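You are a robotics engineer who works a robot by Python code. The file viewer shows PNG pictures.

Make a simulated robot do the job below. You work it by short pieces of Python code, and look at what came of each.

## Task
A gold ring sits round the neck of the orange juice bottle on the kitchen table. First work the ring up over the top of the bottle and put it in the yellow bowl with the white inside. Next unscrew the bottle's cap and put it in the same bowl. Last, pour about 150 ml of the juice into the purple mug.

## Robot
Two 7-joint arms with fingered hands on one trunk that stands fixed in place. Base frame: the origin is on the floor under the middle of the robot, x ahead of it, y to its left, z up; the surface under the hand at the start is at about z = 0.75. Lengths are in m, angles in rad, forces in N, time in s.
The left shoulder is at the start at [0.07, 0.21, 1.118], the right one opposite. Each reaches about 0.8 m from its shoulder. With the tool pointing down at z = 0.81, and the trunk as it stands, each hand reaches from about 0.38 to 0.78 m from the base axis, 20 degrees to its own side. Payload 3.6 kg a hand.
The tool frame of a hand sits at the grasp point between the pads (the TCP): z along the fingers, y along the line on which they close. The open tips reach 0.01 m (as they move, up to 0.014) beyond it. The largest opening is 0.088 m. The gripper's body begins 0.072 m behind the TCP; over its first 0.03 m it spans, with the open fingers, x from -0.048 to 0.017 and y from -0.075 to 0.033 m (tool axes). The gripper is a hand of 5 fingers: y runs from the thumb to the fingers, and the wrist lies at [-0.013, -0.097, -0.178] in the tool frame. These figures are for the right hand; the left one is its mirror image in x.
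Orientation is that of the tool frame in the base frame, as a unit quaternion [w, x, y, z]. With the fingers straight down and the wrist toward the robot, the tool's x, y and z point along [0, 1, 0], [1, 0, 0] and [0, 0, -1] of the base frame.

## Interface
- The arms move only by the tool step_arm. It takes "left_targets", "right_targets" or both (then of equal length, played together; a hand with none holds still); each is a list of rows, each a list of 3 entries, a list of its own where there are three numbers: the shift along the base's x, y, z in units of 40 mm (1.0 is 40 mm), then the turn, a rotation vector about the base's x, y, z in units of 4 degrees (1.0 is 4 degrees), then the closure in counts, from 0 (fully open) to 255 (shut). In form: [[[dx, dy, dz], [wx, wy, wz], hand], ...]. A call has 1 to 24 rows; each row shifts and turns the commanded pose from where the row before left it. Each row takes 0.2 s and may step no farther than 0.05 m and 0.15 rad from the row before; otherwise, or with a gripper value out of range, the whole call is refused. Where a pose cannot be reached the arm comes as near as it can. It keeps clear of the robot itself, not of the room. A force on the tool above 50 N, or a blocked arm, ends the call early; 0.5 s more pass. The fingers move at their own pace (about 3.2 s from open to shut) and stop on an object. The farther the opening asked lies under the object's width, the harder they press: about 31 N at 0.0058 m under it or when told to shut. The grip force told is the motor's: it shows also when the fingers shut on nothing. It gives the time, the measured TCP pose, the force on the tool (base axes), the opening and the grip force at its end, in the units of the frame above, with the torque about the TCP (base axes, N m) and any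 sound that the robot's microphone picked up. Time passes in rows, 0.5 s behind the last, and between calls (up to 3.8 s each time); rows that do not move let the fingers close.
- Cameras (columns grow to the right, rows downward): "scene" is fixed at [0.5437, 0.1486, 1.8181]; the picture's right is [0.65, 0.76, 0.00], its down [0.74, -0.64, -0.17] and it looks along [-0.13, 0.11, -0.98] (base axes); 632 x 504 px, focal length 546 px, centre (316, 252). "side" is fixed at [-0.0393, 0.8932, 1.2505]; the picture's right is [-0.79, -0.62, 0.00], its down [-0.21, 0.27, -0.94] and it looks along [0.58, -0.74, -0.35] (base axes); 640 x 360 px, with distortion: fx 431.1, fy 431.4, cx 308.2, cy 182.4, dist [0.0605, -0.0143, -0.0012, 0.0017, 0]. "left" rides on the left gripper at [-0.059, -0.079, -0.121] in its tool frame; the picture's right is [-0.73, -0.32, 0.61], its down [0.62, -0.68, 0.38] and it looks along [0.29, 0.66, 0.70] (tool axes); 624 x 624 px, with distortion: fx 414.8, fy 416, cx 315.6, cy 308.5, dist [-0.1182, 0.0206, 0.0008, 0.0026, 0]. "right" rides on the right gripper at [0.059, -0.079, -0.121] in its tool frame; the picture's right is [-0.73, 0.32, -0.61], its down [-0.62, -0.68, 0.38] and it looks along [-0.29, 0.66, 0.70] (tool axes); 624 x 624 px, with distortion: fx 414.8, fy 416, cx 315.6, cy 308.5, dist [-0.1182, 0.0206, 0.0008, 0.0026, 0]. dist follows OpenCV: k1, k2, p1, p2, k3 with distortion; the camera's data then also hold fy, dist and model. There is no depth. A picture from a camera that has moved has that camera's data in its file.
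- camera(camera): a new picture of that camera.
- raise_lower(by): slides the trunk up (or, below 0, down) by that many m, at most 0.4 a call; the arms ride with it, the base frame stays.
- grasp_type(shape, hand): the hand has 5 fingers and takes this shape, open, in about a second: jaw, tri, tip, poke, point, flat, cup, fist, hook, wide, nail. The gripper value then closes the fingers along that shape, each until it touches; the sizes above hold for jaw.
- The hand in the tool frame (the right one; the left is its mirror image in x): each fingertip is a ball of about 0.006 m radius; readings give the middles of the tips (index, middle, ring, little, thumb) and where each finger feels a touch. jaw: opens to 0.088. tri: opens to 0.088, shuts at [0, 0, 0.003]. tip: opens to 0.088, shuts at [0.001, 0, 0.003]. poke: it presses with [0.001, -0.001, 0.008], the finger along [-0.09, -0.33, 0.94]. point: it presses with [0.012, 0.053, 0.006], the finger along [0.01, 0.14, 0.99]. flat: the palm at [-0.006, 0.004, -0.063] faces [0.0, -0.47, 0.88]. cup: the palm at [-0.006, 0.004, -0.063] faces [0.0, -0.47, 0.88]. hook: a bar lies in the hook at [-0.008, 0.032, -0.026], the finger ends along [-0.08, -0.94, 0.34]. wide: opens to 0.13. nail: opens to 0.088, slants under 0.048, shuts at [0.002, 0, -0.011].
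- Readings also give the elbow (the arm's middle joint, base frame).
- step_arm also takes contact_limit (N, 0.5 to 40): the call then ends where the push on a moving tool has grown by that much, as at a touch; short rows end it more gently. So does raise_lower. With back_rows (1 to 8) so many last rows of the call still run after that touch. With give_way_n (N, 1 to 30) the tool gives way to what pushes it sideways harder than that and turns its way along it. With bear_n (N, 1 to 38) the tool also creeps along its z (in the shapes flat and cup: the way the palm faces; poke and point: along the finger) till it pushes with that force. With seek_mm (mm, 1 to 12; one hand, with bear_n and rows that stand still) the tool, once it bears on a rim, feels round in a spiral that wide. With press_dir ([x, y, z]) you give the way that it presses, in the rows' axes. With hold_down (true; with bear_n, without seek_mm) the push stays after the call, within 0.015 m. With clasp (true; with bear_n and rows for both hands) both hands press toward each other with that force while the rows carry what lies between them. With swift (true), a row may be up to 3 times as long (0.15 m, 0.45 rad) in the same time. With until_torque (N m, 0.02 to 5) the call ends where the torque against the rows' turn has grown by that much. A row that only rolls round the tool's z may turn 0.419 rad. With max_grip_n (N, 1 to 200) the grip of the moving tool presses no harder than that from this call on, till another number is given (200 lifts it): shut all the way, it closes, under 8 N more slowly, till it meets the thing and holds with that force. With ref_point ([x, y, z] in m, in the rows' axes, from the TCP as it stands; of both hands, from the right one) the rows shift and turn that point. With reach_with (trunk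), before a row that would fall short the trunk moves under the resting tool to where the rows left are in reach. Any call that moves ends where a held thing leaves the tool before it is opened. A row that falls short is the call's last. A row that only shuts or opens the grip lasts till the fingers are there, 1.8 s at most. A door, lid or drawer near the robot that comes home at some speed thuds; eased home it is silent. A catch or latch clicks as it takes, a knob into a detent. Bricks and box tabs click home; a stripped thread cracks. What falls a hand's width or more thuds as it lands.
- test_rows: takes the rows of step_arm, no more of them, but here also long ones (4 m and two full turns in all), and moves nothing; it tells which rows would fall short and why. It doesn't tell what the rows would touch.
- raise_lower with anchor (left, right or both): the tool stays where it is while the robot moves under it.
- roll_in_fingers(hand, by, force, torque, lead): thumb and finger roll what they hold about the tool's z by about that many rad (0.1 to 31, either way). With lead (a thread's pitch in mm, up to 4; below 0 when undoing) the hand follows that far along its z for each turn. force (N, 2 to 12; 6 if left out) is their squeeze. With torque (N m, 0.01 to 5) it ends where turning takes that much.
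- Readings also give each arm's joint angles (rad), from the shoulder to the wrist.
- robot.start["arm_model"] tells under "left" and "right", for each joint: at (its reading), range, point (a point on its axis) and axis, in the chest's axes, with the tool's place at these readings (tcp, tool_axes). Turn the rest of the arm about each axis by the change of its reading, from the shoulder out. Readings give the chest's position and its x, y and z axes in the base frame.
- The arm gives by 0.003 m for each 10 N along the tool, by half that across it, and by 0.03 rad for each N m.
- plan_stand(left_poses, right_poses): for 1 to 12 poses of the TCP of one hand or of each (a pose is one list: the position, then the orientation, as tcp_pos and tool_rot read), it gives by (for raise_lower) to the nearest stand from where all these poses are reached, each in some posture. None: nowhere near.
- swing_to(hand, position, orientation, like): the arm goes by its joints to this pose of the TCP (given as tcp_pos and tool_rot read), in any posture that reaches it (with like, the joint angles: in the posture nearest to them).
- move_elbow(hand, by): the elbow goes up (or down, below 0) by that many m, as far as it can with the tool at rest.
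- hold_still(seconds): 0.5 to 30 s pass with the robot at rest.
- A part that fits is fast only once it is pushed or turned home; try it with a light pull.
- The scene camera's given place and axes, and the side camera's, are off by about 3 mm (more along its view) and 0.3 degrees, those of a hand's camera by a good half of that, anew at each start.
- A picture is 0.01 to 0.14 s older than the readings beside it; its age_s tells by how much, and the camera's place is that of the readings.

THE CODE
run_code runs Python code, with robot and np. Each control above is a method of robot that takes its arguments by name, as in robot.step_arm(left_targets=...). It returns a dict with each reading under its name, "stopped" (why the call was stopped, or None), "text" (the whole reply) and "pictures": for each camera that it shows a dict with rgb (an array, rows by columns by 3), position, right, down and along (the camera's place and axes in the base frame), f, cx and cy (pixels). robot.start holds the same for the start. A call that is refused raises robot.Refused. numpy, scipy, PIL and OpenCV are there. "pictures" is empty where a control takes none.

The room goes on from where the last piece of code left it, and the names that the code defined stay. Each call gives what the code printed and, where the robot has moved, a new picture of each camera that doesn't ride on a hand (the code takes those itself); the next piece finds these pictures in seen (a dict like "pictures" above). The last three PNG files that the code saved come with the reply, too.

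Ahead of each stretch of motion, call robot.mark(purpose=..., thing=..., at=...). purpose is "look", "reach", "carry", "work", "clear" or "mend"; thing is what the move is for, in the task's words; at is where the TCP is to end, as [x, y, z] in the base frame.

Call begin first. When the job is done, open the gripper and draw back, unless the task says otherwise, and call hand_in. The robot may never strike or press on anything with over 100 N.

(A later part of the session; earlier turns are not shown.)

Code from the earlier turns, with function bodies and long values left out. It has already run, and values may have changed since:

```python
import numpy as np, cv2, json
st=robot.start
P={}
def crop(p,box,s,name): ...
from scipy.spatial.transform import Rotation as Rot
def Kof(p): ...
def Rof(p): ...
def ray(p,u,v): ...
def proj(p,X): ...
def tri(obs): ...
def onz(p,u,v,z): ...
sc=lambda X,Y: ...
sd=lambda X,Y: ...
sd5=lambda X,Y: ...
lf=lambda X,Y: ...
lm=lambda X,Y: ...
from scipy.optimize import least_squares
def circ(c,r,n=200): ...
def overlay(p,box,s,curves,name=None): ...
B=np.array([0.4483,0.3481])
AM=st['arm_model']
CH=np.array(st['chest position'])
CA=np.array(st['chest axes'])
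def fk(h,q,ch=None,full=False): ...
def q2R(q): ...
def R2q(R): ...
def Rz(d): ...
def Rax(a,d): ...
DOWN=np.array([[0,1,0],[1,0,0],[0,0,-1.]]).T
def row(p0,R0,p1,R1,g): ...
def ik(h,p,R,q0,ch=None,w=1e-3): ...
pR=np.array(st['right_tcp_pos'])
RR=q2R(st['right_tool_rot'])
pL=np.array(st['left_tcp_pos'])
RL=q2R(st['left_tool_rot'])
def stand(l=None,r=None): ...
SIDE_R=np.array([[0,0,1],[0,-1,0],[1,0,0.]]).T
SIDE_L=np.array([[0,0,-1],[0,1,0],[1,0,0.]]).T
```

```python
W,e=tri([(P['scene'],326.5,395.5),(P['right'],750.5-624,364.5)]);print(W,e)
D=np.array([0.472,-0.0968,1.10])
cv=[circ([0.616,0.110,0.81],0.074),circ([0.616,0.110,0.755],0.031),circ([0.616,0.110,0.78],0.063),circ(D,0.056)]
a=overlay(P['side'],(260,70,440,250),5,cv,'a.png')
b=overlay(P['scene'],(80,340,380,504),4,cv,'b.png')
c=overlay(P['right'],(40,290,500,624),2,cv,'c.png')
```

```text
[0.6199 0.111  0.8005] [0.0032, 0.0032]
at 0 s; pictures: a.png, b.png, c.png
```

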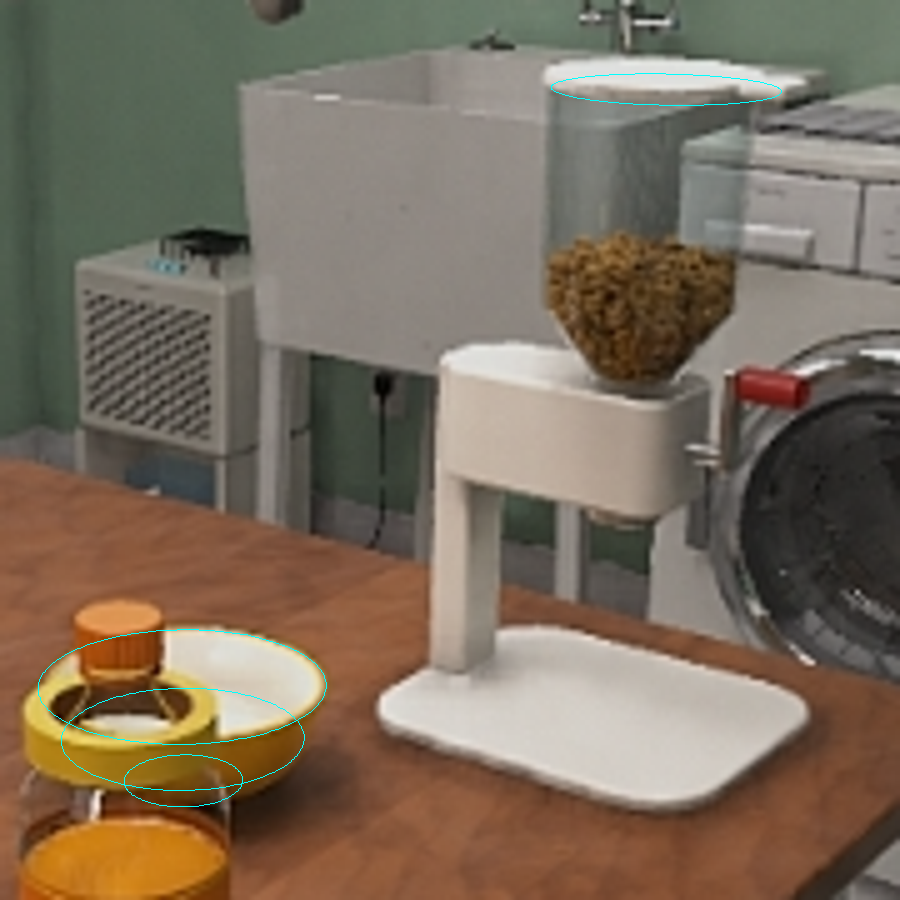

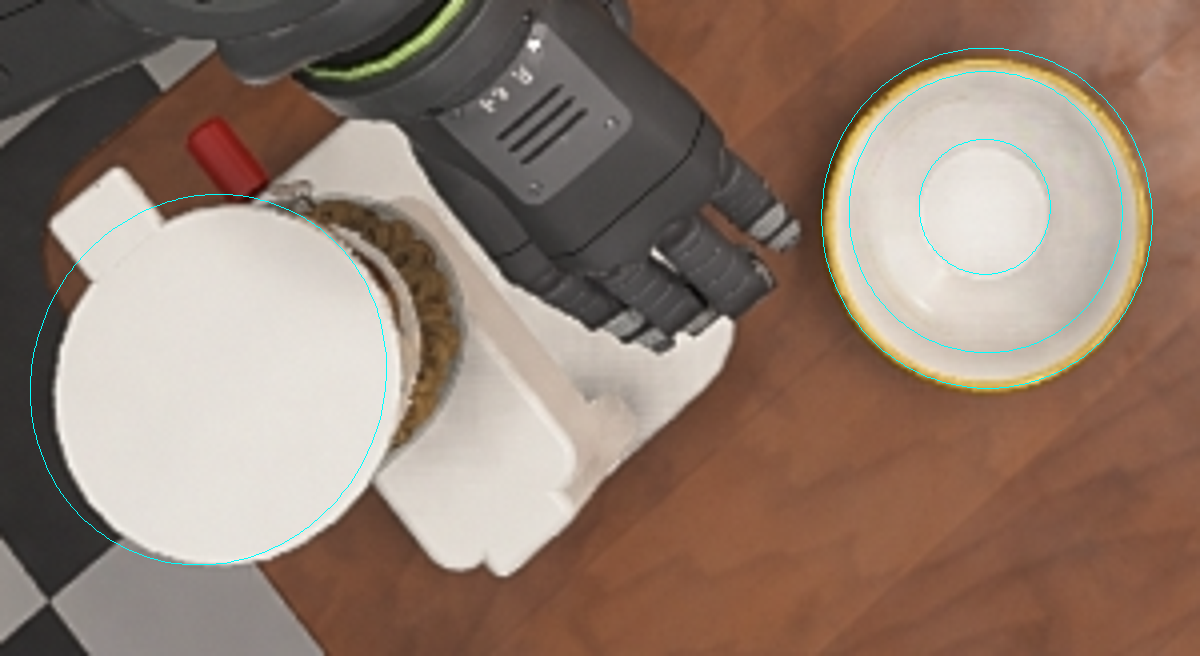

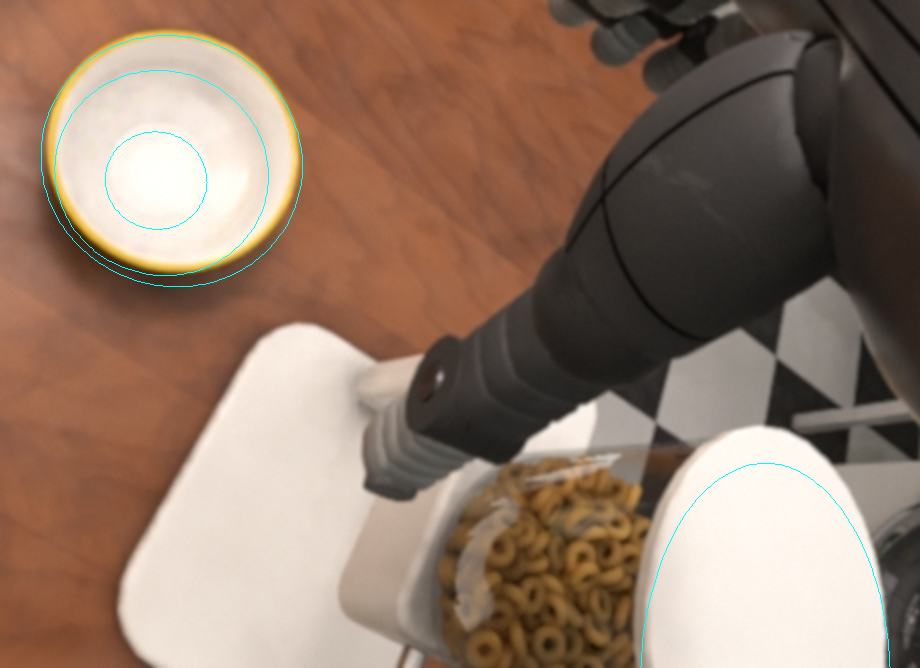

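```python
def T(p,R,X): return np.atleast_2d(X)@R.T+p
t=np.linspace(0,2*np.pi,100)
cv=[T(pL,RL,x) for x in st['left_fingertips']]+[T(pR,RR,x) for x in st['right_fingertips']]
cv+=[T(pL,RL,np.c_[0*t,0.04*np.cos(t),-0.008+0.04*np.sin(t)]),T(pR,RR,np.c_[0*t,0.04*np.cos(t),-0.008+0.04*np.sin(t)])]
overlay(P['side'],(225,0,405,90),7,cv,'a.png')
overlay(P['left'],(100,200,500,600),2,cv[:5]+[cv[10]],'b.png')
overlay(P['scene'],(280,0,480,130),5,cv[:5],'c.png')
```

```text
at 0 s; pictures: a.png, b.png, c.png
```

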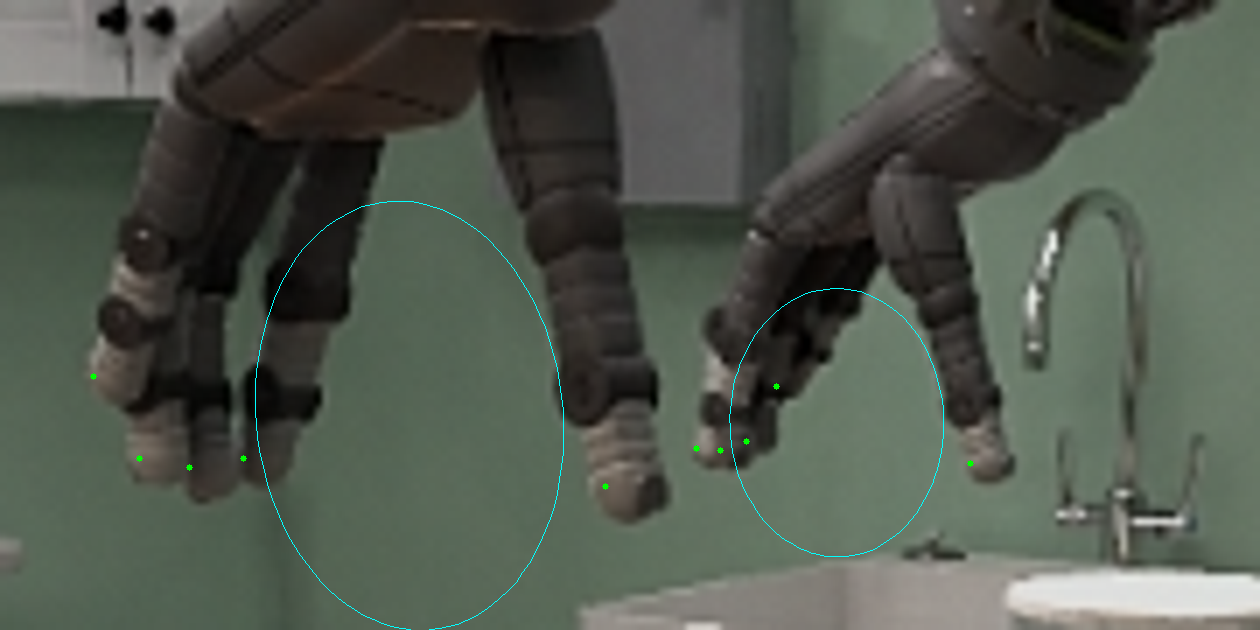

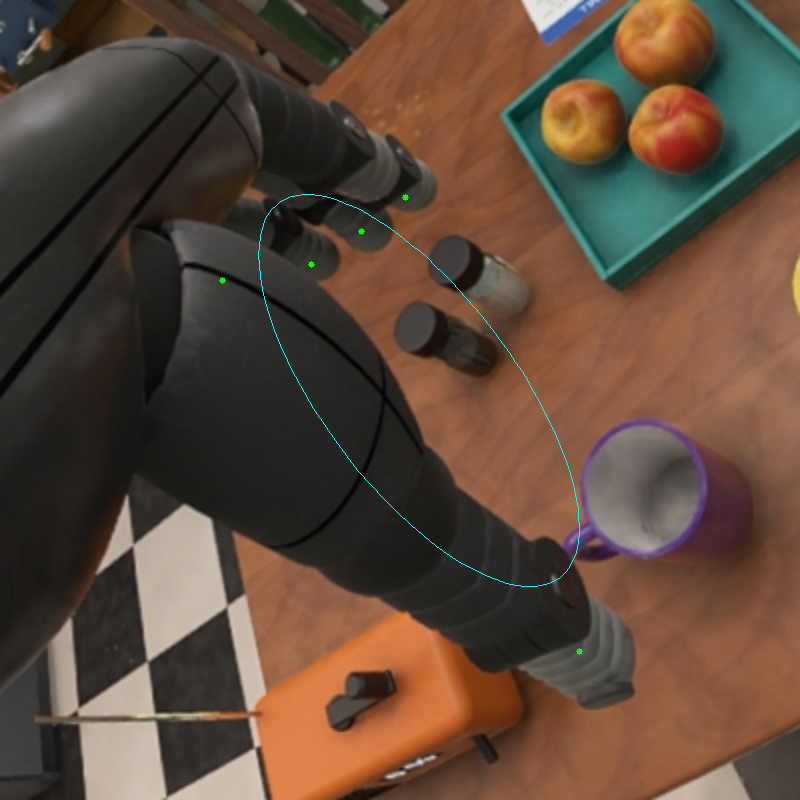

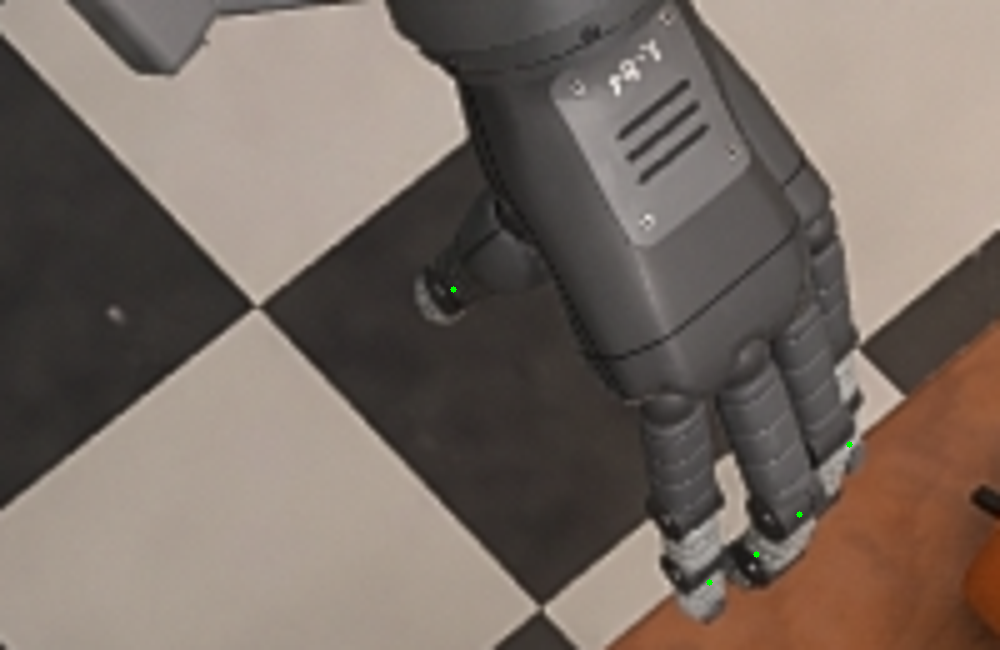

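```python
from scipy.interpolate import CubicSpline, PchipInterpolator
from scipy.spatial.transform import RotationSpline, Slerp
print(robot.camera(camera='left')['text'])
OFF=np.array([0.0022,0.003,0.0])   # reading = true + OFF
def rows_of(poses,gs):
    return [row(poses[i][0],poses[i][1],poses[i+1][0],poses[i+1][1],gs[i] if hasattr(gs,'__len__') else gs) for i in range(len(poses)-1)]
def lin(poses,dp=0.02,da=0.08):
    out=[poses[0]]
    for (p0,R0),(p1,R1) in zip(poses[:-1],poses[1:]):
        w=Rot.from_matrix(R1@R0.T).as_rotvec(); n=int(max(1,np.ceil(np.linalg.norm(np.array(p1)-p0)/dp),np.ceil(np.linalg.norm(w)/da)))
        out+=[(np.array(p0)+(np.array(p1)-p0)*k/n,Rot.from_rotvec(w*k/n).as_matrix()@R0) for k in range(1,n+1)]
    return out
def simq(h,poses,q,ch=None,verbose=True):
    for a,b in zip(poses[:-1],poses[1:]):
        em=0
        for p,R in lin([a,b])[1:]:
            q,e=ik(h,p,R,q,ch); em=max(em,e)
        X,_,pts,_=fk(h,q,ch,True)
        if verbose: print(np.round(b[0],3),'q',np.round(q,2),'elbow',np.round(pts[3],2),'wrist',np.round(pts[5],2),'err %.4f'%em)
    return q
BW=np.array([0.619,0.109])
ZG=0.830; DEP=0.008; LIP=0.958
def pourpose(psi,az,th,lip,rl=0.013):
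    # az: direction in which the top tilts
    d=np.array([np.cos(np.radians(az)),np.sin(np.radians(az)),0]); Q=Rax(np.cross([0,0,1],d),th)
    R0=Rz(psi)@SIDE_L
    v=DEP*R0[:,2]-d*rl+np.array([0,0,ZG-LIP])
    return np.array(lip)+Q@v,Q@R0
for psi,psi2 in ((-20,-45),(-35,-55),(-50,-65)):
    Rg=Rz(psi)@SIDE_L; Rg2=Rz(psi2)@SIDE_L
    G=np.r_[B,ZG]+DEP*Rg[:,2]
    seq=[(pL,RL),(np.r_[B,1.0],DOWN),(np.r_[B,0.92],DOWN),(np.r_[B,0.99],DOWN),(np.r_[BW,0.9],DOWN),(np.r_[BW,0.785],DOWN),(np.r_[BW,0.9],DOWN),
         (G-0.08*Rg[:,2]+[0,0,0.1],Rg),(G,Rg),(np.array([0.44,0.17,ZG]),Rg2),pourpose(-20,90,30,[0.45,0.42,0.96]),pourpose(-20,90,85,[0.4586,0.508,0.867])]
    print(psi); simq('left',seq,np.array(st['left_joint angles']))
    print(robot.test_rows(left_targets=rows_of(seq,0))['text'])
```

```text
taken
-20
[0.448 0.348 1.   ] q [ 0.01  1.84  0.06  2.2   1.39 -0.96  0.78] elbow [0.1  0.51 1.2 ] wrist [0.35 0.36 1.18] err 0.0000
[0.448 0.348 0.92 ] q [-0.22  1.76  0.05  2.22  1.1  -0.85  0.92] elbow [0.11 0.51 1.17] wrist [0.35 0.36 1.1 ] err 0.0000
[0.448 0.348 0.99 ] q [-0.01  1.83  0.05  2.2   1.35 -0.95  0.79] elbow [0.1  0.51 1.2 ] wrist [0.35 0.36 1.17] err 0.0000
[0.619 0.109 0.9  ] q [-1.15  2.57  0.88  1.73  1.11 -0.74  1.44] elbow [0.32 0.36 1.21] wrist [0.5  0.16 1.08] err 0.0361
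[0.619 0.109 0.785] q [-1.15  2.57  0.62  1.81  0.75 -0.5   1.82] elbow [0.32 0.36 1.2 ] wrist [0.47 0.2  1.01] err 0.0932
[0.619 0.109 0.9  ] q [-1.15  2.57  0.88  1.73  1.11 -0.74  1.44] elbow [0.32 0.36 1.21] wrist [0.5  0.16 1.08] err 0.0817
[0.381 0.373 0.93 ] q [-0.85  0.5   0.39  2.43 -0.83 -0.44  3.  ] elbow [-0.11  0.37  0.92] wrist [0.18 0.34 0.92] err 0.0196
[0.456 0.345 0.83 ] q [-0.45  0.22  0.2   2.02 -1.15 -0.21  3.  ] elbow [-0.03  0.28  0.84] wrist [0.26 0.32 0.82] err 0.0000
[0.44 0.17 0.83] q [-0.47  0.27 -0.12  2.1  -1.19 -0.1   2.94] elbow [-0.04  0.29  0.84] wrist [0.25 0.23 0.82] err 0.0000
[0.458 0.342 0.857] q [-0.48  0.37  0.14  2.16 -0.52 -0.44  3.  ] elbow [-0.03  0.33  0.85] wrist [0.26 0.31 0.86] err 0.0000
[0.466 0.379 0.872] q [-0.43  0.38  0.35  2.17  0.55 -0.56  3.  ] elbow [-0.02  0.33  0.85] wrist [0.27 0.36 0.9 ] err 0.0000
left hand would fall short: row 4, 5, 6, 7 (row 4: joint 1, 2 at its end (1 is at the shoulder); short by 0.043 m and 0.0 rad; another posture of the arm reaches the last pose; with reach_with the robot looks for a place from which the rows are in reach)
left fingertips at the last pose, as now bent (base frame): [[0.484, 0.385, 0.827], [0.485, 0.371, 0.825], [0.482, 0.358, 0.823], [0.467, 0.345, 0.819], [0.449, 0.372, 0.919]]
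-35
[0.448 0.348 1.   ] q [ 0.01  1.84  0.06  2.2   1.39 -0.96  0.78] elbow [0.1  0.51 1.2 ] wrist [0.35 0.36 1.18] err 0.0000
[0.448 0.348 0.92 ] q [-0.22  1.76  0.05  2.22  1.1  -0.85  0.92] elbow [0.11 0.51 1.17] wrist [0.35 0.36 1.1 ] err 0.0000
[0.448 0.348 0.99 ] q [-0.01  1.83  0.05  2.2   1.35 -0.95  0.79] elbow [0.1  0.51 1.2 ] wrist [0.35 0.36 1.17] err 0.0000
[0.619 0.109 0.9  ] q [-1.15  2.57  0.88  1.73  1.11 -0.74  1.44] elbow [0.32 0.36 1.21] wrist [0.5  0.16 1.08] err 0.0361
[0.619 0.109 0.785] q [-1.15  2.57  0.62  1.81  0.75 -0.5   1.82] elbow [0.32 0.36 1.2 ] wrist [0.47 0.2  1.01] err 0.0932
[0.619 0.109 0.9  ] q [-1.15  2.57  0.88  1.73  1.11 -0.74  1.44] elbow [0.32 0.36 1.21] wrist [0.5  0.16 1.08] err 0.0817
[0.389 0.389 0.93 ] q [-0.86  0.57  0.57  2.26 -0.65 -0.03  3.  ] elbow [-0.1   0.39  0.94] wrist [0.19 0.41 0.92] err 0.0183
[0.455 0.344 0.83 ] q [-0.47  0.35  0.27  1.95 -0.82  0.07  2.82] elbow [-0.03  0.32  0.85] wrist [0.25 0.37 0.82] err 0.0000
[0.44 0.17 0.83] q [-0.44  0.41 -0.1   2.06 -0.89  0.04  2.78] elbow [-0.02  0.33  0.85] wrist [0.26 0.26 0.82] err 0.0000
[0.458 0.342 0.857] q [-0.48  0.37  0.14  2.16 -0.52 -0.44  3.  ] elbow [-0.03  0.33  0.85] wrist [0.26 0.31 0.86] err 0.0000
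[0.466 0.379 0.872] q [-0.43  0.38  0.35  2.17  0.55 -0.56  3.  ] elbow [-0.02  0.33  0.85] wrist [0.27 0.36 0.9 ] err 0.0000
left hand would fall short: row 4, 5, 6 (row 4: joint 1, 2 at its end (1 is at the shoulder); short by 0.043 m and 0.0 rad; another posture of the arm reaches the last pose; with reach_with the robot looks for a place from which the rows are in reach)
left fingertips at the last pose, as now bent (base frame): [[0.484, 0.385, 0.827], [0.485, 0.372, 0.825], [0.482, 0.358, 0.823], [0.467, 0.345, 0.819], [0.449, 0.372, 0.919]]
-50
[0.448 0.348 1.   ] q [ 0.01  1.84  0.06  2.2   1.39 -0.96  0.78] elbow [0.1  0.51 1.2 ] wrist [0.35 0.36 1.18] err 0.0000
[0.448 0.348 0.92 ] q [-0.22  1.76  0.05  2.22  1.1  -0.85  0.92] elbow [0.11 0.51 1.17] wrist [0.35 0.36 1.1 ] err 0.0000
[0.448 0.348 0.99 ] q [-0.01  1.83  0.05  2.2   1.35 -0.95  0.79] elbow [0.1  0.51 1.2 ] wrist [0.35 0.36 1.17] err 0.0000
[0.619 0.109 0.9  ] q [-1.15  2.57  0.88  1.73  1.11 -0.74  1.44] elbow [0.32 0.36 1.21] wrist [0.5  0.16 1.08] err 0.0361
[0.619 0.109 0.785] q [-1.15  2.57  0.62  1.81  0.75 -0.5   1.82] elbow [0.32 0.36 1.2 ] wrist [0.47 0.2  1.01] err 0.0932
[0.619 0.109 0.9  ] q [-1.15  2.57  0.88  1.73  1.11 -0.74  1.44] elbow [0.32 0.36 1.21] wrist [0.5  0.16 1.08] err 0.0817
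[0.402 0.403 0.93 ] q [-0.88  0.79  0.62  2.04 -0.17  0.3   2.69] elbow [-0.07  0.44  0.97] wrist [0.21 0.48 0.92] err 0.0171
[0.453 0.342 0.83 ] q [-0.48  0.63  0.19  1.82 -0.29  0.28  2.5 ] elbow [-0.02  0.4   0.89] wrist [0.26 0.42 0.82] err 0.0000
[0.44 0.17 0.83] q [-0.37  0.61 -0.17  2.   -0.4   0.15  2.45] elbow [0.   0.38 0.87] wrist [0.28 0.29 0.82] err 0.0000
[0.458 0.342 0.857] q [-0.45  0.21  0.23  2.16 -0.25 -0.38  2.61] elbow [-0.03  0.28  0.84] wrist [0.26 0.31 0.86] err 0.0000
[0.466 0.379 0.872] q [-0.43  0.38  0.35  2.17  0.55 -0.56  3.  ] elbow [-0.02  0.33  0.85] wrist [0.27 0.36 0.9 ] err 0.0000
left hand would fall short: row 4, 5, 6 (row 4: joint 1, 2 at its end (1 is at the shoulder); short by 0.043 m and 0.0 rad; another posture of the arm reaches the last pose; with reach_with the robot looks for a place from which the rows are in reach)
left fingertips at the last pose, as now bent (base frame): [[0.484, 0.385, 0.827], [0.485, 0.371, 0.825], [0.482, 0.358, 0.823], [0.467, 0.345, 0.819], [0.449, 0.372, 0.919]]
at 0 s; pictures: scene, side
```

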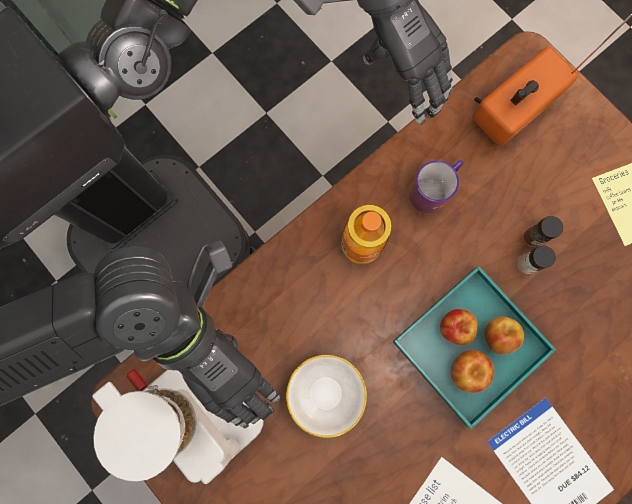

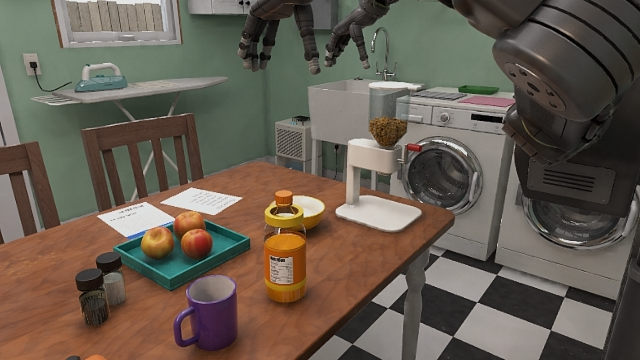

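```python
D=np.array([0.478,-0.091,1.11])
def dcyl(X,c,r,z1):
    X=np.atleast_2d(X); a=np.linalg.norm(X[:,:2]-np.array(c)[:2],axis=1)-r; b=X[:,2]-z1
    return np.where((a>0)&(b>0),np.hypot(a,b),np.maximum(a,b))
def ddisp(X): return np.minimum.reduce([dcyl(X,D,0.054,1.11),dcyl(X,[0.415,-0.091],0.018,1.11),dcyl(X,[0.55,-0.091],0.045,0.96),dcyl(X,[0.39,-0.091],0.02,0.97)])
def armsph(h,q,ch=None):
    X,R,pts,ax=fk(h,q,ch,True); S=[]
    for a,b in ((pts[1],pts[3]),(pts[3],pts[5])):
        S+=[(*(a+(b-a)*k),0.045) for k in np.linspace(0,1,12)]
    S+=[(*pts[3],0.065),(*pts[5],0.06)]
    return np.array(S)
def clr(h,q,ch=None):
    S=armsph(h,q,ch); return (ddisp(S[:,:3])-S[:,3]).min()
def simq(h,poses,q,ch=None,verbose=True):
    for a,b in zip(poses[:-1],poses[1:]):
        em=0;cm=9
        for p,R in lin([a,b])[1:]:
            q,e=ik(h,p,R,q,ch); em=max(em,e); cm=min(cm,clr(h,q,ch))
        X,_,pts,_=fk(h,q,ch,True)
        if verbose: print(np.round(b[0],3),'q',np.round(q,2),'elbow',np.round(pts[3],2),'wrist',np.round(pts[5],2),'err %.4f clr %.3f'%(em,cm))
    return q
U=np.array([0.44,0.17])
for dz in (0,0.06):
  ch=CH+[0,0,dz]
  for yb in (0,25):
    seq=[(pR,RR),(np.r_[U,1.0],DOWN),(np.r_[U,0.955],DOWN),(np.r_[U,0.955],Rz(45)@DOWN),(np.r_[U,0.955],Rz(90)@DOWN),(np.r_[U,0.99],Rz(90)@DOWN),(np.r_[0.605,0.115,0.88],Rz(yb)@DOWN),(np.r_[0.605,0.115,0.78],Rz(yb)@DOWN)]
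    print(dz,yb); simq('right',seq,np.array(st['right_joint angles']),ch)
    if dz==0: print(robot.test_rows(right_targets=rows_of(seq,0))['text'])
for dz in (0,0.06):
  ch=CH+[0,0,dz]
  for yaw in (0,-20):
    R=Rz(yaw)@DOWN
    q,e=ik('left',np.r_[B,0.985],R,[0.2,1.3,-0.2,2.2,1.3,-1.3,0.5],ch);print(dz,yaw,q,e)
    seq=[(np.r_[B,0.985],R),(np.r_[B,0.92],R),(np.r_[B,0.985],R),(np.r_[0.53,0.235,0.97],R),(np.r_[BW,0.86],R),(np.r_[BW,0.785],R)]
    simq('left',seq,q,ch)
```

```text
0 0
[0.44 0.17 1.  ] q [ 2.14 -0.21 -1.88  1.59 -1.65  1.28 -1.33] elbow [ 0.32 -0.12  1.27] wrist [0.34 0.16 1.18] err 0.0000 clr 0.112
[0.44  0.17  0.955] q [ 2.08 -0.24 -1.95  1.6  -1.73  1.23 -1.24] elbow [ 0.33 -0.11  1.25] wrist [0.34 0.16 1.13] err 0.0000 clr 0.089
[0.44  0.17  0.955] q [ 2.01 -0.01 -1.95  1.73 -1.8   0.78 -1.98] elbow [ 0.35 -0.18  1.24] wrist [0.38 0.09 1.13] err 0.0000 clr 0.046
[0.44  0.17  0.955] q [ 1.74  0.12 -1.72  1.67 -1.57  0.77 -3.  ] elbow [ 0.37 -0.22  1.17] wrist [0.41 0.07 1.13] err 0.0321 clr -0.015
[0.44 0.17 0.99] q [ 1.72  0.13 -1.59  1.67 -1.57  0.9  -3.  ] elbow [ 0.37 -0.22  1.16] wrist [0.41 0.07 1.16] err 0.0343 clr 0.002
[0.605 0.115 0.88 ] q [ 1.58 -0.1  -1.8   1.09 -2.1   1.18 -1.76] elbow [ 0.37 -0.15  1.11] wrist [0.51 0.1  1.06] err 0.0247 clr -0.053
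[0.605 0.115 0.78 ] q [ 1.39 -0.17 -1.9   0.93 -2.22  1.03 -1.72] elbow [ 0.36 -0.13  1.06] wrist [0.51 0.1  0.96] err 0.0000 clr -0.051
right hand would fall short: row 4, 5, 6 (row 4: joint 7 at its end (1 is at the shoulder); short by 0.0 m and 0.192 rad; another posture of the arm reaches the last pose; with reach_with the robot looks for a place from which the rows are in reach)
right fingertips at the last pose, as now bent (base frame): [[0.652, 0.118, 0.778], [0.653, 0.104, 0.777], [0.653, 0.09, 0.78], [0.651, 0.077, 0.796], [0.553, 0.113, 0.779]]
0 25
[0.44 0.17 1.  ] q [ 2.14 -0.21 -1.88  1.59 -1.65  1.28 -1.33] elbow [ 0.32 -0.12  1.27] wrist [0.34 0.16 1.18] err 0.0000 clr 0.112
[0.44  0.17  0.955] q [ 2.08 -0.24 -1.95  1.6  -1.73  1.23 -1.24] elbow [ 0.33 -0.11  1.25] wrist [0.34 0.16 1.13] err 0.0000 clr 0.089
[0.44  0.17  0.955] q [ 2.01 -0.01 -1.95  1.73 -1.8   0.78 -1.98] elbow [ 0.35 -0.18  1.24] wrist [0.38 0.09 1.13] err 0.0000 clr 0.046
[0.44  0.17  0.955] q [ 1.74  0.12 -1.72  1.67 -1.57  0.77 -3.  ] elbow [ 0.37 -0.22  1.17] wrist [0.41 0.07 1.13] err 0.0321 clr -0.015
[0.44 0.17 0.99] q [ 1.72  0.13 -1.59  1.67 -1.57  0.9  -3.  ] elbow [ 0.37 -0.22  1.16] wrist [0.41 0.07 1.16] err 0.0343 clr 0.002
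[0.605 0.115 0.88 ] q [ 1.58  0.01 -1.8   1.17 -1.99  0.91 -2.21] elbow [ 0.38 -0.19  1.11] wrist [0.52 0.06 1.06] err 0.0262 clr -0.060
[0.605 0.115 0.78 ] q [ 1.4  -0.05 -1.88  1.01 -2.11  0.76 -2.18] elbow [ 0.37 -0.17  1.06] wrist [0.52 0.06 0.96] err 0.0000 clr -0.059
right hand would fall short: row 4, 5, 6 (row 4: joint 7 at its end (1 is at the shoulder); short by 0.0 m and 0.192 rad; another posture of the arm reaches the last pose; with reach_with the robot looks for a place from which the rows are in reach)
right fingertips at the last pose, as now bent (base frame): [[0.645, 0.138, 0.778], [0.652, 0.126, 0.777], [0.658, 0.113, 0.78], [0.662, 0.101, 0.796], [0.558, 0.092, 0.779]]
0.06 0
[0.44 0.17 1.  ] q [ 2.03 -0.24 -1.96  1.61 -1.77  1.24 -1.22] elbow [ 0.34 -0.11  1.3 ] wrist [0.34 0.16 1.18] err 0.0000 clr 0.126
[0.44  0.17  0.955] q [ 1.95 -0.28 -2.04  1.59 -1.85  1.2  -1.15] elbow [ 0.34 -0.1   1.27] wrist [0.34 0.16 1.13] err 0.0000 clr 0.102
[0.44  0.17  0.955] q [ 1.95 -0.08 -2.08  1.72 -1.97  0.68 -1.82] elbow [ 0.36 -0.16  1.28] wrist [0.38 0.09 1.13] err 0.0000 clr 0.065
[0.44  0.17  0.955] q [ 1.76  0.07 -1.93  1.65 -1.57  0.56 -3.  ] elbow [ 0.37 -0.2   1.23] wrist [0.42 0.07 1.13] err 0.0283 clr 0.012
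[0.44 0.17 0.99] q [ 1.75  0.1  -1.81  1.67 -1.57  0.68 -3.  ] elbow [ 0.37 -0.21  1.23] wrist [0.42 0.07 1.16] err 0.0305 clr 0.031
[0.605 0.115 0.88 ] q [ 1.5  -0.14 -1.92  1.02 -2.13  1.06 -1.71] elbow [ 0.37 -0.14  1.15] wrist [0.51 0.1  1.06] err 0.0214 clr -0.032
[0.605 0.115 0.78 ] q [ 1.28 -0.26 -2.01  0.71 -2.21  0.89 -1.73] elbow [ 0.34 -0.11  1.08] wrist [0.51 0.1  0.96] err 0.0000 clr -0.039
0.06 25
[0.44 0.17 1.  ] q [ 2.03 -0.24 -1.96  1.61 -1.77  1.24 -1.22] elbow [ 0.34 -0.11  1.3 ] wrist [0.34 0.16 1.18] err 0.0000 clr 0.126
[0.44  0.17  0.955] q [ 1.95 -0.28 -2.04  1.59 -1.85  1.2  -1.15] elbow [ 0.34 -0.1   1.27] wrist [0.34 0.16 1.13] err 0.0000 clr 0.102
[0.44  0.17  0.955] q [ 1.95 -0.08 -2.08  1.72 -1.97  0.68 -1.82] elbow [ 0.36 -0.16  1.28] wrist [0.38 0.09 1.13] err 0.0000 clr 0.065
[0.44  0.17  0.955] q [ 1.76  0.07 -1.93  1.65 -1.57  0.56 -3.  ] elbow [ 0.37 -0.2   1.23] wrist [0.42 0.07 1.13] err 0.0283 clr 0.012
[0.44 0.17 0.99] q [ 1.75  0.1  -1.81  1.67 -1.57  0.68 -3.  ] elbow [ 0.37 -0.21  1.23] wrist [0.42 0.07 1.16] err 0.0305 clr 0.031
[0.605 0.115 0.88 ] q [ 1.52 -0.03 -1.94  1.09 -2.01  0.78 -2.15] elbow [ 0.37 -0.17  1.15] wrist [0.52 0.06 1.06] err 0.0229 clr -0.047
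[0.605 0.115 0.78 ] q [ 1.3  -0.14 -2.01  0.82 -2.08  0.62 -2.18] elbow [ 0.36 -0.14  1.09] wrist [0.52 0.06 0.96] err 0.0000 clr -0.055
0 0 [ 0.356   1.3837 -0.0965  2.2057  1.1885 -1.3732  0.6546] 2.6661795773776644e-06
[0.448 0.348 0.92 ] q [ 0.08  1.38 -0.05  2.22  1.04 -1.2   0.7 ] elbow [0.1  0.51 1.06] wrist [0.35 0.36 1.1 ] err 0.0000 clr 0.355
[0.448 0.348 0.985] q [ 0.35  1.38 -0.09  2.21  1.19 -1.38  0.65] elbow [0.12 0.51 1.07] wrist [0.35 0.36 1.16] err 0.0000 clr 0.355
[0.53  0.235 0.97 ] q [ 1.3   1.04 -1.15  2.03  1.01 -1.41  0.93] elbow [0.25 0.46 1.08] wrist [0.43 0.25 1.15] err 0.0000 clr 0.230
[0.619 0.109 0.86 ] q [ 1.21  0.54 -1.31  1.55  0.72 -1.27  1.03] elbow [0.33 0.34 1.03] wrist [0.52 0.12 1.04] err 0.0000 clr 0.103
[0.619 0.109 0.785] q [ 1.1   0.51 -1.36  1.45  0.62 -1.13  1.06] elbow [0.32 0.33 1.  ] wrist [0.52 0.12 0.96] err 0.0000 clr 0.103
0 -20 [ 0.2341  1.3732  0.0421  2.1063  1.418  -1.2747  0.198 ] 6.213076557652276e-06
[0.448 0.348 0.92 ] q [ 0.01  1.28  0.11  2.12  1.27 -1.18  0.16] elbow [0.1  0.51 1.03] wrist [0.36 0.39 1.1 ] err 0.0000 clr 0.384
[0.448 0.348 0.985] q [ 0.24  1.37  0.05  2.11  1.41 -1.28  0.2 ] elbow [0.11 0.51 1.07] wrist [0.36 0.39 1.16] err 0.0000 clr 0.384
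[0.53  0.235 0.97 ] q [ 0.98  0.97 -0.72  1.96  1.11 -1.41  0.42] elbow [0.24 0.45 1.03] wrist [0.44 0.28 1.15] err 0.0000 clr 0.261
[0.619 0.109 0.86 ] q [ 0.99  0.51 -0.95  1.53  0.77 -1.24  0.45] elbow [0.31 0.34 0.98] wrist [0.53 0.15 1.04] err 0.0000 clr 0.137
[0.619 0.109 0.785] q [ 0.89  0.48 -0.99  1.42  0.69 -1.07  0.44] elbow [0.3  0.33 0.95] wrist [0.53 0.15 0.96] err 0.0000 clr 0.137
0.06 0 [ 0.0875  1.3494 -0.0202  2.2168  1.0418 -1.2406  0.6743] 7.210239946393849e-06
[0.448 0.348 0.92 ] q [-0.03  1.27 -0.08  2.18  0.87 -1.13  0.67] elbow [0.1  0.5  1.08] wrist [0.35 0.36 1.1 ] err 0.0000 clr 0.355
[0.448 0.348 0.985] q [ 0.09  1.35 -0.02  2.22  1.04 -1.24  0.67] elbow [0.1  0.51 1.11] wrist [0.35 0.36 1.16] err 0.0000 clr 0.355
[0.53  0.235 0.97 ] q [ 0.94  0.98 -0.9   2.03  0.82 -1.41  0.87] elbow [0.24 0.45 1.08] wrist [0.43 0.25 1.15] err 0.0000 clr 0.230
[0.619 0.109 0.86 ] q [ 0.96  0.46 -1.09  1.48  0.52 -1.25  0.91] elbow [0.31 0.32 1.02] wrist [0.52 0.12 1.04] err 0.0000 clr 0.103
[0.619 0.109 0.785] q [ 0.87  0.41 -1.14  1.32  0.43 -1.07  0.93] elbow [0.3  0.31 1.  ] wrist [0.52 0.12 0.96] err 0.0000 clr 0.103
0.06 -20 [ 0.0153  1.2924  0.1073  2.117   1.2862 -1.1795  0.1696] 9.53728818337928e-06
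[0.448 0.348 0.92 ] q [-0.08  1.2   0.05  2.08  1.15 -1.07  0.13] elbow [0.09 0.5  1.07] wrist [0.36 0.39 1.1 ] err 0.0000 clr 0.384
[0.448 0.348 0.985] q [ 0.01  1.29  0.11  2.12  1.29 -1.18  0.17] elbow [0.1  0.51 1.1 ] wrist [0.36 0.39 1.16] err 0.0000 clr 0.384
[0.53  0.235 0.97 ] q [ 0.69  0.86 -0.52  1.96  0.94 -1.41  0.33] elbow [0.22 0.43 1.03] wrist [0.44 0.28 1.15] err 0.0000 clr 0.261
[0.619 0.109 0.86 ] q [ 0.79  0.4  -0.78  1.45  0.6  -1.19  0.32] elbow [0.29 0.31 0.99] wrist [0.53 0.15 1.04] err 0.0000 clr 0.137
[0.619 0.109 0.785] q [ 0.72  0.36 -0.81  1.29  0.55 -1.    0.28] elbow [0.28 0.3  0.97] wrist [0.53 0.15 0.96] err 0.0000 clr 0.137
at 0 s; pictures: scene, side
```

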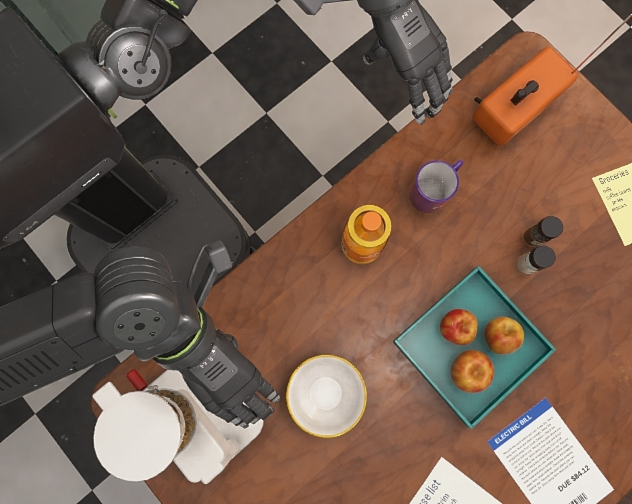

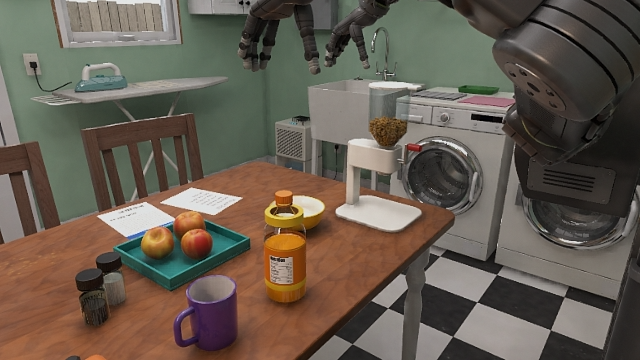

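```python
print('crank end',tri([(P['scene'],131.5,372),(P['side'],421,148)]),tri([(P['scene'],141,386),(P['side'],407,146.5)]))
print('tab',onz(P['scene'],92.5,395,1.108),onz(P['scene'],110,381.5,1.108),onz(P['scene'],137,436,1.108))
for uv in [(182,389),(224,452),(205,484),(190,482)]: print('housing',onz(P['scene'],*uv,0.95))
for uv in [(168,370),(263,424),(225,468)]: print('base',onz(P['scene'],*uv,0.76))
def dbox(X,lo,hi):
    X=np.atleast_2d(X); d=np.maximum(np.array(lo)-X,X-np.array(hi)); return np.linalg.norm(np.maximum(d,0),axis=1)+np.minimum(d.max(1),0)
def ddisp(X):
    X=np.atleast_2d(X); a=np.linalg.norm(X[:,:2]-D[:2],axis=1)-0.054; b=np.maximum(X[:,2]-1.11,0.97-X[:,2])
    jar=np.where((a>0)&(b>0),np.hypot(a,b),np.maximum(a,b))
    return np.minimum.reduce([jar,dbox(X,[0.398,-0.107,1.10],[0.43,-0.075,1.11]),dbox(X,[0.44,-0.13,0.87],[0.59,-0.052,0.955]),dbox(X,[0.372,-0.103,0.905],[0.44,-0.079,0.975]),
        dbox(X,[0.56,-0.11,0.75],[0.595,-0.07,0.95]),dbox(X,[0.39,-0.175,0.74],[0.605,-0.01,0.765]),dbox(X,[0.315,-0.26,0.71],[1.1,0.95,0.752])])
from scipy.optimize import minimize
rg=np.array(AM['right']['range'])
rng=np.random.default_rng(0)
def best(dz,q0,tgt,tilt):
    ch=CH+[0,0,dz]
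    def cons(x):
        S=armsph('right',x[:7],ch); X,R=fk('right',x[:7],ch)
        return np.r_[ddisp(S[:,:3])-S[:,3]-x[7], -R[2,2]-np.cos(np.radians(tilt))]
    s=minimize(lambda x:-x[7],np.r_[q0,0],method='SLSQP',bounds=[(a+0.05,b-0.05) for a,b in rg]+[(-1,1)],
       constraints=[{'type':'eq','fun':lambda x:fk('right',x[:7],ch)[0]-tgt},{'type':'ineq','fun':cons}],options={'maxiter':80})
    X,R,pts,_=fk('right',s.x[:7],ch,True)
    print(dz,tilt,s.success,'clr %.3f'%s.x[7],np.round(s.x[:7],2),'elb',np.round(pts[3],2),'wr',np.round(pts[5],2),'z',np.round(R[:,2],2),'y',np.round(R[:,1],2))
for dz in (-0.1,0,0.06,0.12):
    for q0 in ([1.7,-0.35,-2.3,1.1,-2.4,1.0,-1.5],[0.9,-0.3,-0.8,1.2,-1.0,1.0,-1.5]):
        for tilt in (15,35): best(dz,q0,np.array([0.605,0.115,0.785]),tilt)
```

```text
crank end (array([ 0.383 , -0.091 ,  0.9595]), [0.003, 0.003]) (array([ 0.414 , -0.0899,  0.9596]), [0.0024, 0.0024])
tab [ 0.4034 -0.1028  1.108 ] [ 0.4046 -0.0761  1.108 ] [ 0.4795 -0.0906  1.108 ]
housing [ 0.4554 -0.0487  0.95  ]
housing [ 0.5699 -0.0583  0.95  ]
housing [ 0.5867 -0.1089  0.95  ]
housing [ 0.5698 -0.1241  0.95  ]
base [ 0.3913 -0.0902  0.76  ]
base [ 0.5845 -0.0172  0.76  ]
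base [ 0.5985 -0.12    0.76  ]
-0.1 15 True clr 0.009 [ 1.72 -0.35 -2.15  0.86 -1.76  1.27 -1.38] elb [ 0.35 -0.08  1.05] wr [0.5  0.15 0.96] z [ 0.04 -0.03 -1.  ] y [ 0.9  -0.44  0.05]
-0.1 35 True clr 0.009 [ 1.72 -0.35 -2.15  0.86 -1.77  1.25 -1.54] elb [ 0.35 -0.08  1.05] wr [0.51 0.15 0.96] z [ 0.02 -0.1  -0.99] y [ 0.95 -0.3   0.05]
-0.1 15 True clr -0.038 [ 1.38  0.06 -1.44  1.11 -2.02  1.01 -2.43] elb [ 0.37 -0.2   0.96] wr [0.55 0.04 0.96] z [-0.13  0.14 -0.98] y [ 0.9   0.44 -0.05]
-0.1 35 True clr -0.044 [ 1.29  0.16 -1.56  1.49 -2.81  0.93 -2.52] elb [ 0.37 -0.23  0.93] wr [0.46 0.05 0.91] z [ 0.57 -0.09 -0.82] y [0.54 0.8  0.28]
0 15 True clr 0.014 [ 1.34 -0.35 -1.8   0.57 -2.12  1.27 -1.33] elb [ 0.34 -0.08  1.05] wr [0.53 0.13 0.97] z [-0.03  0.16 -0.99] y [ 0.79 -0.6  -0.12]
0 35 True clr 0.014 [ 1.34 -0.35 -1.8   0.57 -2.13  1.24 -1.57] elb [ 0.34 -0.08  1.05] wr [0.53 0.13 0.97] z [-0.08  0.06 -0.99] y [ 0.9  -0.43 -0.1 ]
0 15 True clr -0.041 [ 1.09  0.08 -1.33  1.06 -2.2   0.75 -2.6 ] elb [ 0.35 -0.21  0.98] wr [0.54 0.01 0.95] z [-0.06  0.25 -0.97] y [0.86 0.5  0.07]
0 35 True clr -0.041 [ 1.09  0.08 -1.33  1.06 -2.24  0.82 -2.09] elb [ 0.35 -0.21  0.98] wr [0.54 0.01 0.95] z [-0.16  0.44 -0.88] y [ 0.98  0.14 -0.11]
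0.06 15 True clr 0.029 [ 1.1  -0.35 -1.57  0.54 -2.67  1.14 -1.59] elb [ 0.32 -0.08  1.05] wr [0.5  0.13 0.96] z [ 0.05  0.02 -1.  ] y [ 0.94 -0.33  0.04]
0.06 35 True clr 0.029 [ 1.11 -0.35 -1.63  0.56 -2.67  1.15 -1.51] elb [ 0.32 -0.08  1.05] wr [0.49 0.14 0.95] z [ 0.09  0.01 -1.  ] y [ 0.94 -0.34  0.08]
0.06 15 True clr 0.029 [ 1.1  -0.35 -1.57  0.54 -2.68  1.11 -1.8 ] elb [ 0.32 -0.08  1.05] wr [0.5  0.13 0.96] z [ 0.04 -0.09 -1.  ] y [ 0.99 -0.14  0.05]
0.06 35 True clr -0.044 [ 0.95  0.03 -1.24  0.88 -2.24  0.66 -2.16] elb [ 0.33 -0.19  1.01] wr [ 0.54 -0.    0.94] z [-0.16  0.55 -0.82] y [ 0.99  0.08 -0.14]
0.12 15 True clr 0.036 [ 0.98 -0.35 -1.7   0.44 -2.81  0.89 -1.25] elb [ 0.3  -0.08  1.08] wr [0.48 0.11 0.94] z [ 0.19  0.18 -0.97] y [ 0.91 -0.39  0.1 ]
0.12 35 True clr 0.041 [ 0.96 -0.35 -1.75  0.47 -2.81  0.97 -0.54] elb [ 0.3  -0.08  1.07] wr [0.47 0.11 0.93] z [ 0.41  0.4  -0.82] y [ 0.61 -0.79 -0.09]
0.12 15 True clr 0.034 [ 0.98 -0.35 -1.63  0.42 -2.81  0.78 -1.91] elb [ 0.3  -0.08  1.08] wr [0.49 0.11 0.95] z [ 0.13 -0.09 -0.99] y [0.98 0.14 0.12]
0.12 35 True clr 0.037 [ 0.96 -0.35 -1.56  0.43 -2.81  0.66 -2.91] elb [ 0.3  -0.08  1.08] wr [0.49 0.11 0.95] z [ 0.39 -0.42 -0.82] y [ 0.6   0.79 -0.11]
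at 0 s; pictures: none, as the robot has not moved
```

```python
def armsol(h,w,q3,ch,q0):
    rg=np.array(AM[h]['range'])
    f=lambda x: fk(h,[x[0],x[1],q3,x[2],0,0,0],ch,True)[2][5]-w
    s=least_squares(f,q0,max_nfev=30); return np.array([s.x[0],s.x[1],q3,s.x[2],0,0,0]),np.linalg.norm(s.fun)
tgt=np.array([0.605,0.115,0.785])
for dz in (-0.06,0,0.08):
  ch=CH+[0,0,dz]
  for el,az in ((60,-15),(60,10),(45,-15),(45,0),(45,15),(35,0),(35,15)):
    w=tgt+0.203*np.array([-np.cos(np.radians(el))*np.cos(np.radians(az)),-np.cos(np.radians(el))*np.sin(np.radians(az)),np.sin(np.radians(el))])
    out=[]
    for q3 in (-0.3,-0.6,-0.9,-1.2,-1.5,-1.8,-2.1,-2.4):
        q,e=armsol('right',w,q3,ch,[1,-0.2,1])
        out.append('%.2f/%.3f'%(q[1],clr('right',q,ch)) if e<1e-3 else '-')
    print(dz,el,az,np.round(w,2),out)
```

```text
-0.06 60 -15 [0.51 0.14 0.96] ['-0.60/0.046', '-0.47/0.014', '-0.36/-0.012', '-0.28/-0.031', '-0.25/-0.041', '-0.26/-0.016', '-0.32/-0.002', '-0.41/-0.007']
-0.06 60 10 [0.51 0.1  0.96] ['-0.53/0.039', '-0.35/0.002', '-0.21/-0.030', '-0.11/-0.047', '-0.07/-0.045', '-0.09/-0.035', '-0.16/-0.028', '-0.28/-0.023']
-0.06 45 -15 [0.47 0.15 0.93] ['-0.67/0.091', '-0.50/0.055', '-0.36/0.015', '-0.27/-0.016', '-0.23/-0.036', '-0.24/-0.034', '-0.31/0.004', '-0.43/-0.004']
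-0.06 45 0 [0.46 0.12 0.93] ['-0.62/0.082', '-0.41/0.046', '-0.24/0.003', '-0.13/-0.036', '-0.08/-0.048', '-0.10/-0.037', '-0.18/-0.010', '-0.32/-0.019']
-0.06 45 15 [0.47 0.08 0.93] ['-0.55/0.059', '-0.31/0.024', '-0.12/-0.016', '-0.01/-0.049', '0.04/-0.053', '0.02/-0.042', '-0.06/-0.028', '-0.21/-0.024']
-0.06 35 0 [0.44 0.12 0.9 ] ['-0.65/0.075', '-0.42/0.055', '-0.23/0.029', '-0.11/-0.012', '-0.06/-0.043', '-0.08/-0.048', '-0.17/-0.016', '-0.32/-0.020']
-0.06 35 15 [0.44 0.07 0.9 ] ['-0.56/0.064', '-0.30/0.043', '-0.10/0.008', '0.02/-0.024', '0.07/-0.045', '0.06/-0.048', '-0.03/-0.028', '-0.20/-0.025']
0 60 -15 [0.51 0.14 0.96] ['-0.59/0.045', '-0.48/0.023', '-0.39/0.002', '-0.33/-0.012', '-0.31/-0.010', '-0.32/0.008', '-0.36/-0.001', '-0.44/-0.003']
0 60 10 [0.51 0.1  0.96] ['-0.51/0.038', '-0.36/0.007', '-0.23/-0.022', '-0.15/-0.040', '-0.11/-0.026', '-0.12/-0.026', '-0.18/-0.023', '-0.29/-0.026']
0 45 -15 [0.47 0.15 0.93] ['-0.63/0.085', '-0.50/0.057', '-0.39/0.027', '-0.31/0.002', '-0.28/-0.017', '-0.29/-0.009', '-0.34/0.007', '-0.44/-0.001']
0 45 0 [0.46 0.12 0.93] ['-0.58/0.076', '-0.40/0.044', '-0.25/0.010', '-0.16/-0.020', '-0.12/-0.040', '-0.13/-0.023', '-0.20/-0.012', '-0.33/-0.022']
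0 45 15 [0.47 0.08 0.93] ['-0.51/0.052', '-0.30/0.020', '-0.14/-0.015', '-0.04/-0.042', '0.01/-0.054', '-0.01/-0.032', '-0.08/-0.024', '-0.22/-0.029']
0 35 0 [0.44 0.12 0.9 ] ['-0.59/0.089', '-0.40/0.061', '-0.25/0.026', '-0.15/-0.004', '-0.10/-0.029', '-0.12/-0.040', '-0.19/-0.008', '-0.32/-0.020']
0 35 15 [0.44 0.07 0.9 ] ['-0.51/0.061', '-0.29/0.034', '-0.12/-0.000', '-0.01/-0.029', '0.04/-0.045', '0.02/-0.054', '-0.06/-0.023', '-0.20/-0.027']
0.08 60 -15 [0.51 0.14 0.96] ['-', '-', '-', '-', '-', '-', '-', '-']
0.08 60 10 [0.51 0.1  0.96] ['-0.49/0.034', '-0.39/0.017', '-0.30/0.004', '-0.25/0.002', '-0.22/0.003', '-0.23/-0.001', '-0.27/-0.008', '-0.34/-0.010']
0.08 45 -15 [0.47 0.15 0.93] ['-0.61/0.073', '-0.57/0.070', '-0.54/0.067', '-0.52/0.065', '-0.51/0.065', '-0.51/0.065', '-0.53/0.063', '-0.56/0.063']
0.08 45 0 [0.46 0.12 0.93] ['-0.53/0.065', '-0.41/0.045', '-0.32/0.024', '-0.25/0.005', '-0.22/-0.002', '-0.23/0.008', '-0.28/0.004', '-0.36/-0.002']
0.08 45 15 [0.47 0.08 0.93] ['-0.46/0.044', '-0.31/0.023', '-0.19/-0.002', '-0.11/-0.023', '-0.08/-0.031', '-0.09/-0.011', '-0.15/-0.008', '-0.25/-0.018']
0.08 35 0 [0.44 0.12 0.9 ] ['-0.53/0.077', '-0.41/0.058', '-0.31/0.037', '-0.24/0.018', '-0.21/0.001', '-0.22/-0.001', '-0.27/0.013', '-0.36/0.006']
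0.08 35 15 [0.44 0.07 0.9 ] ['-0.45/0.052', '-0.30/0.031', '-0.17/0.008', '-0.09/-0.011', '-0.05/-0.027', '-0.07/-0.034', '-0.13/-0.010', '-0.23/-0.014']
at 0 s; pictures: none, as the robot has not moved
```

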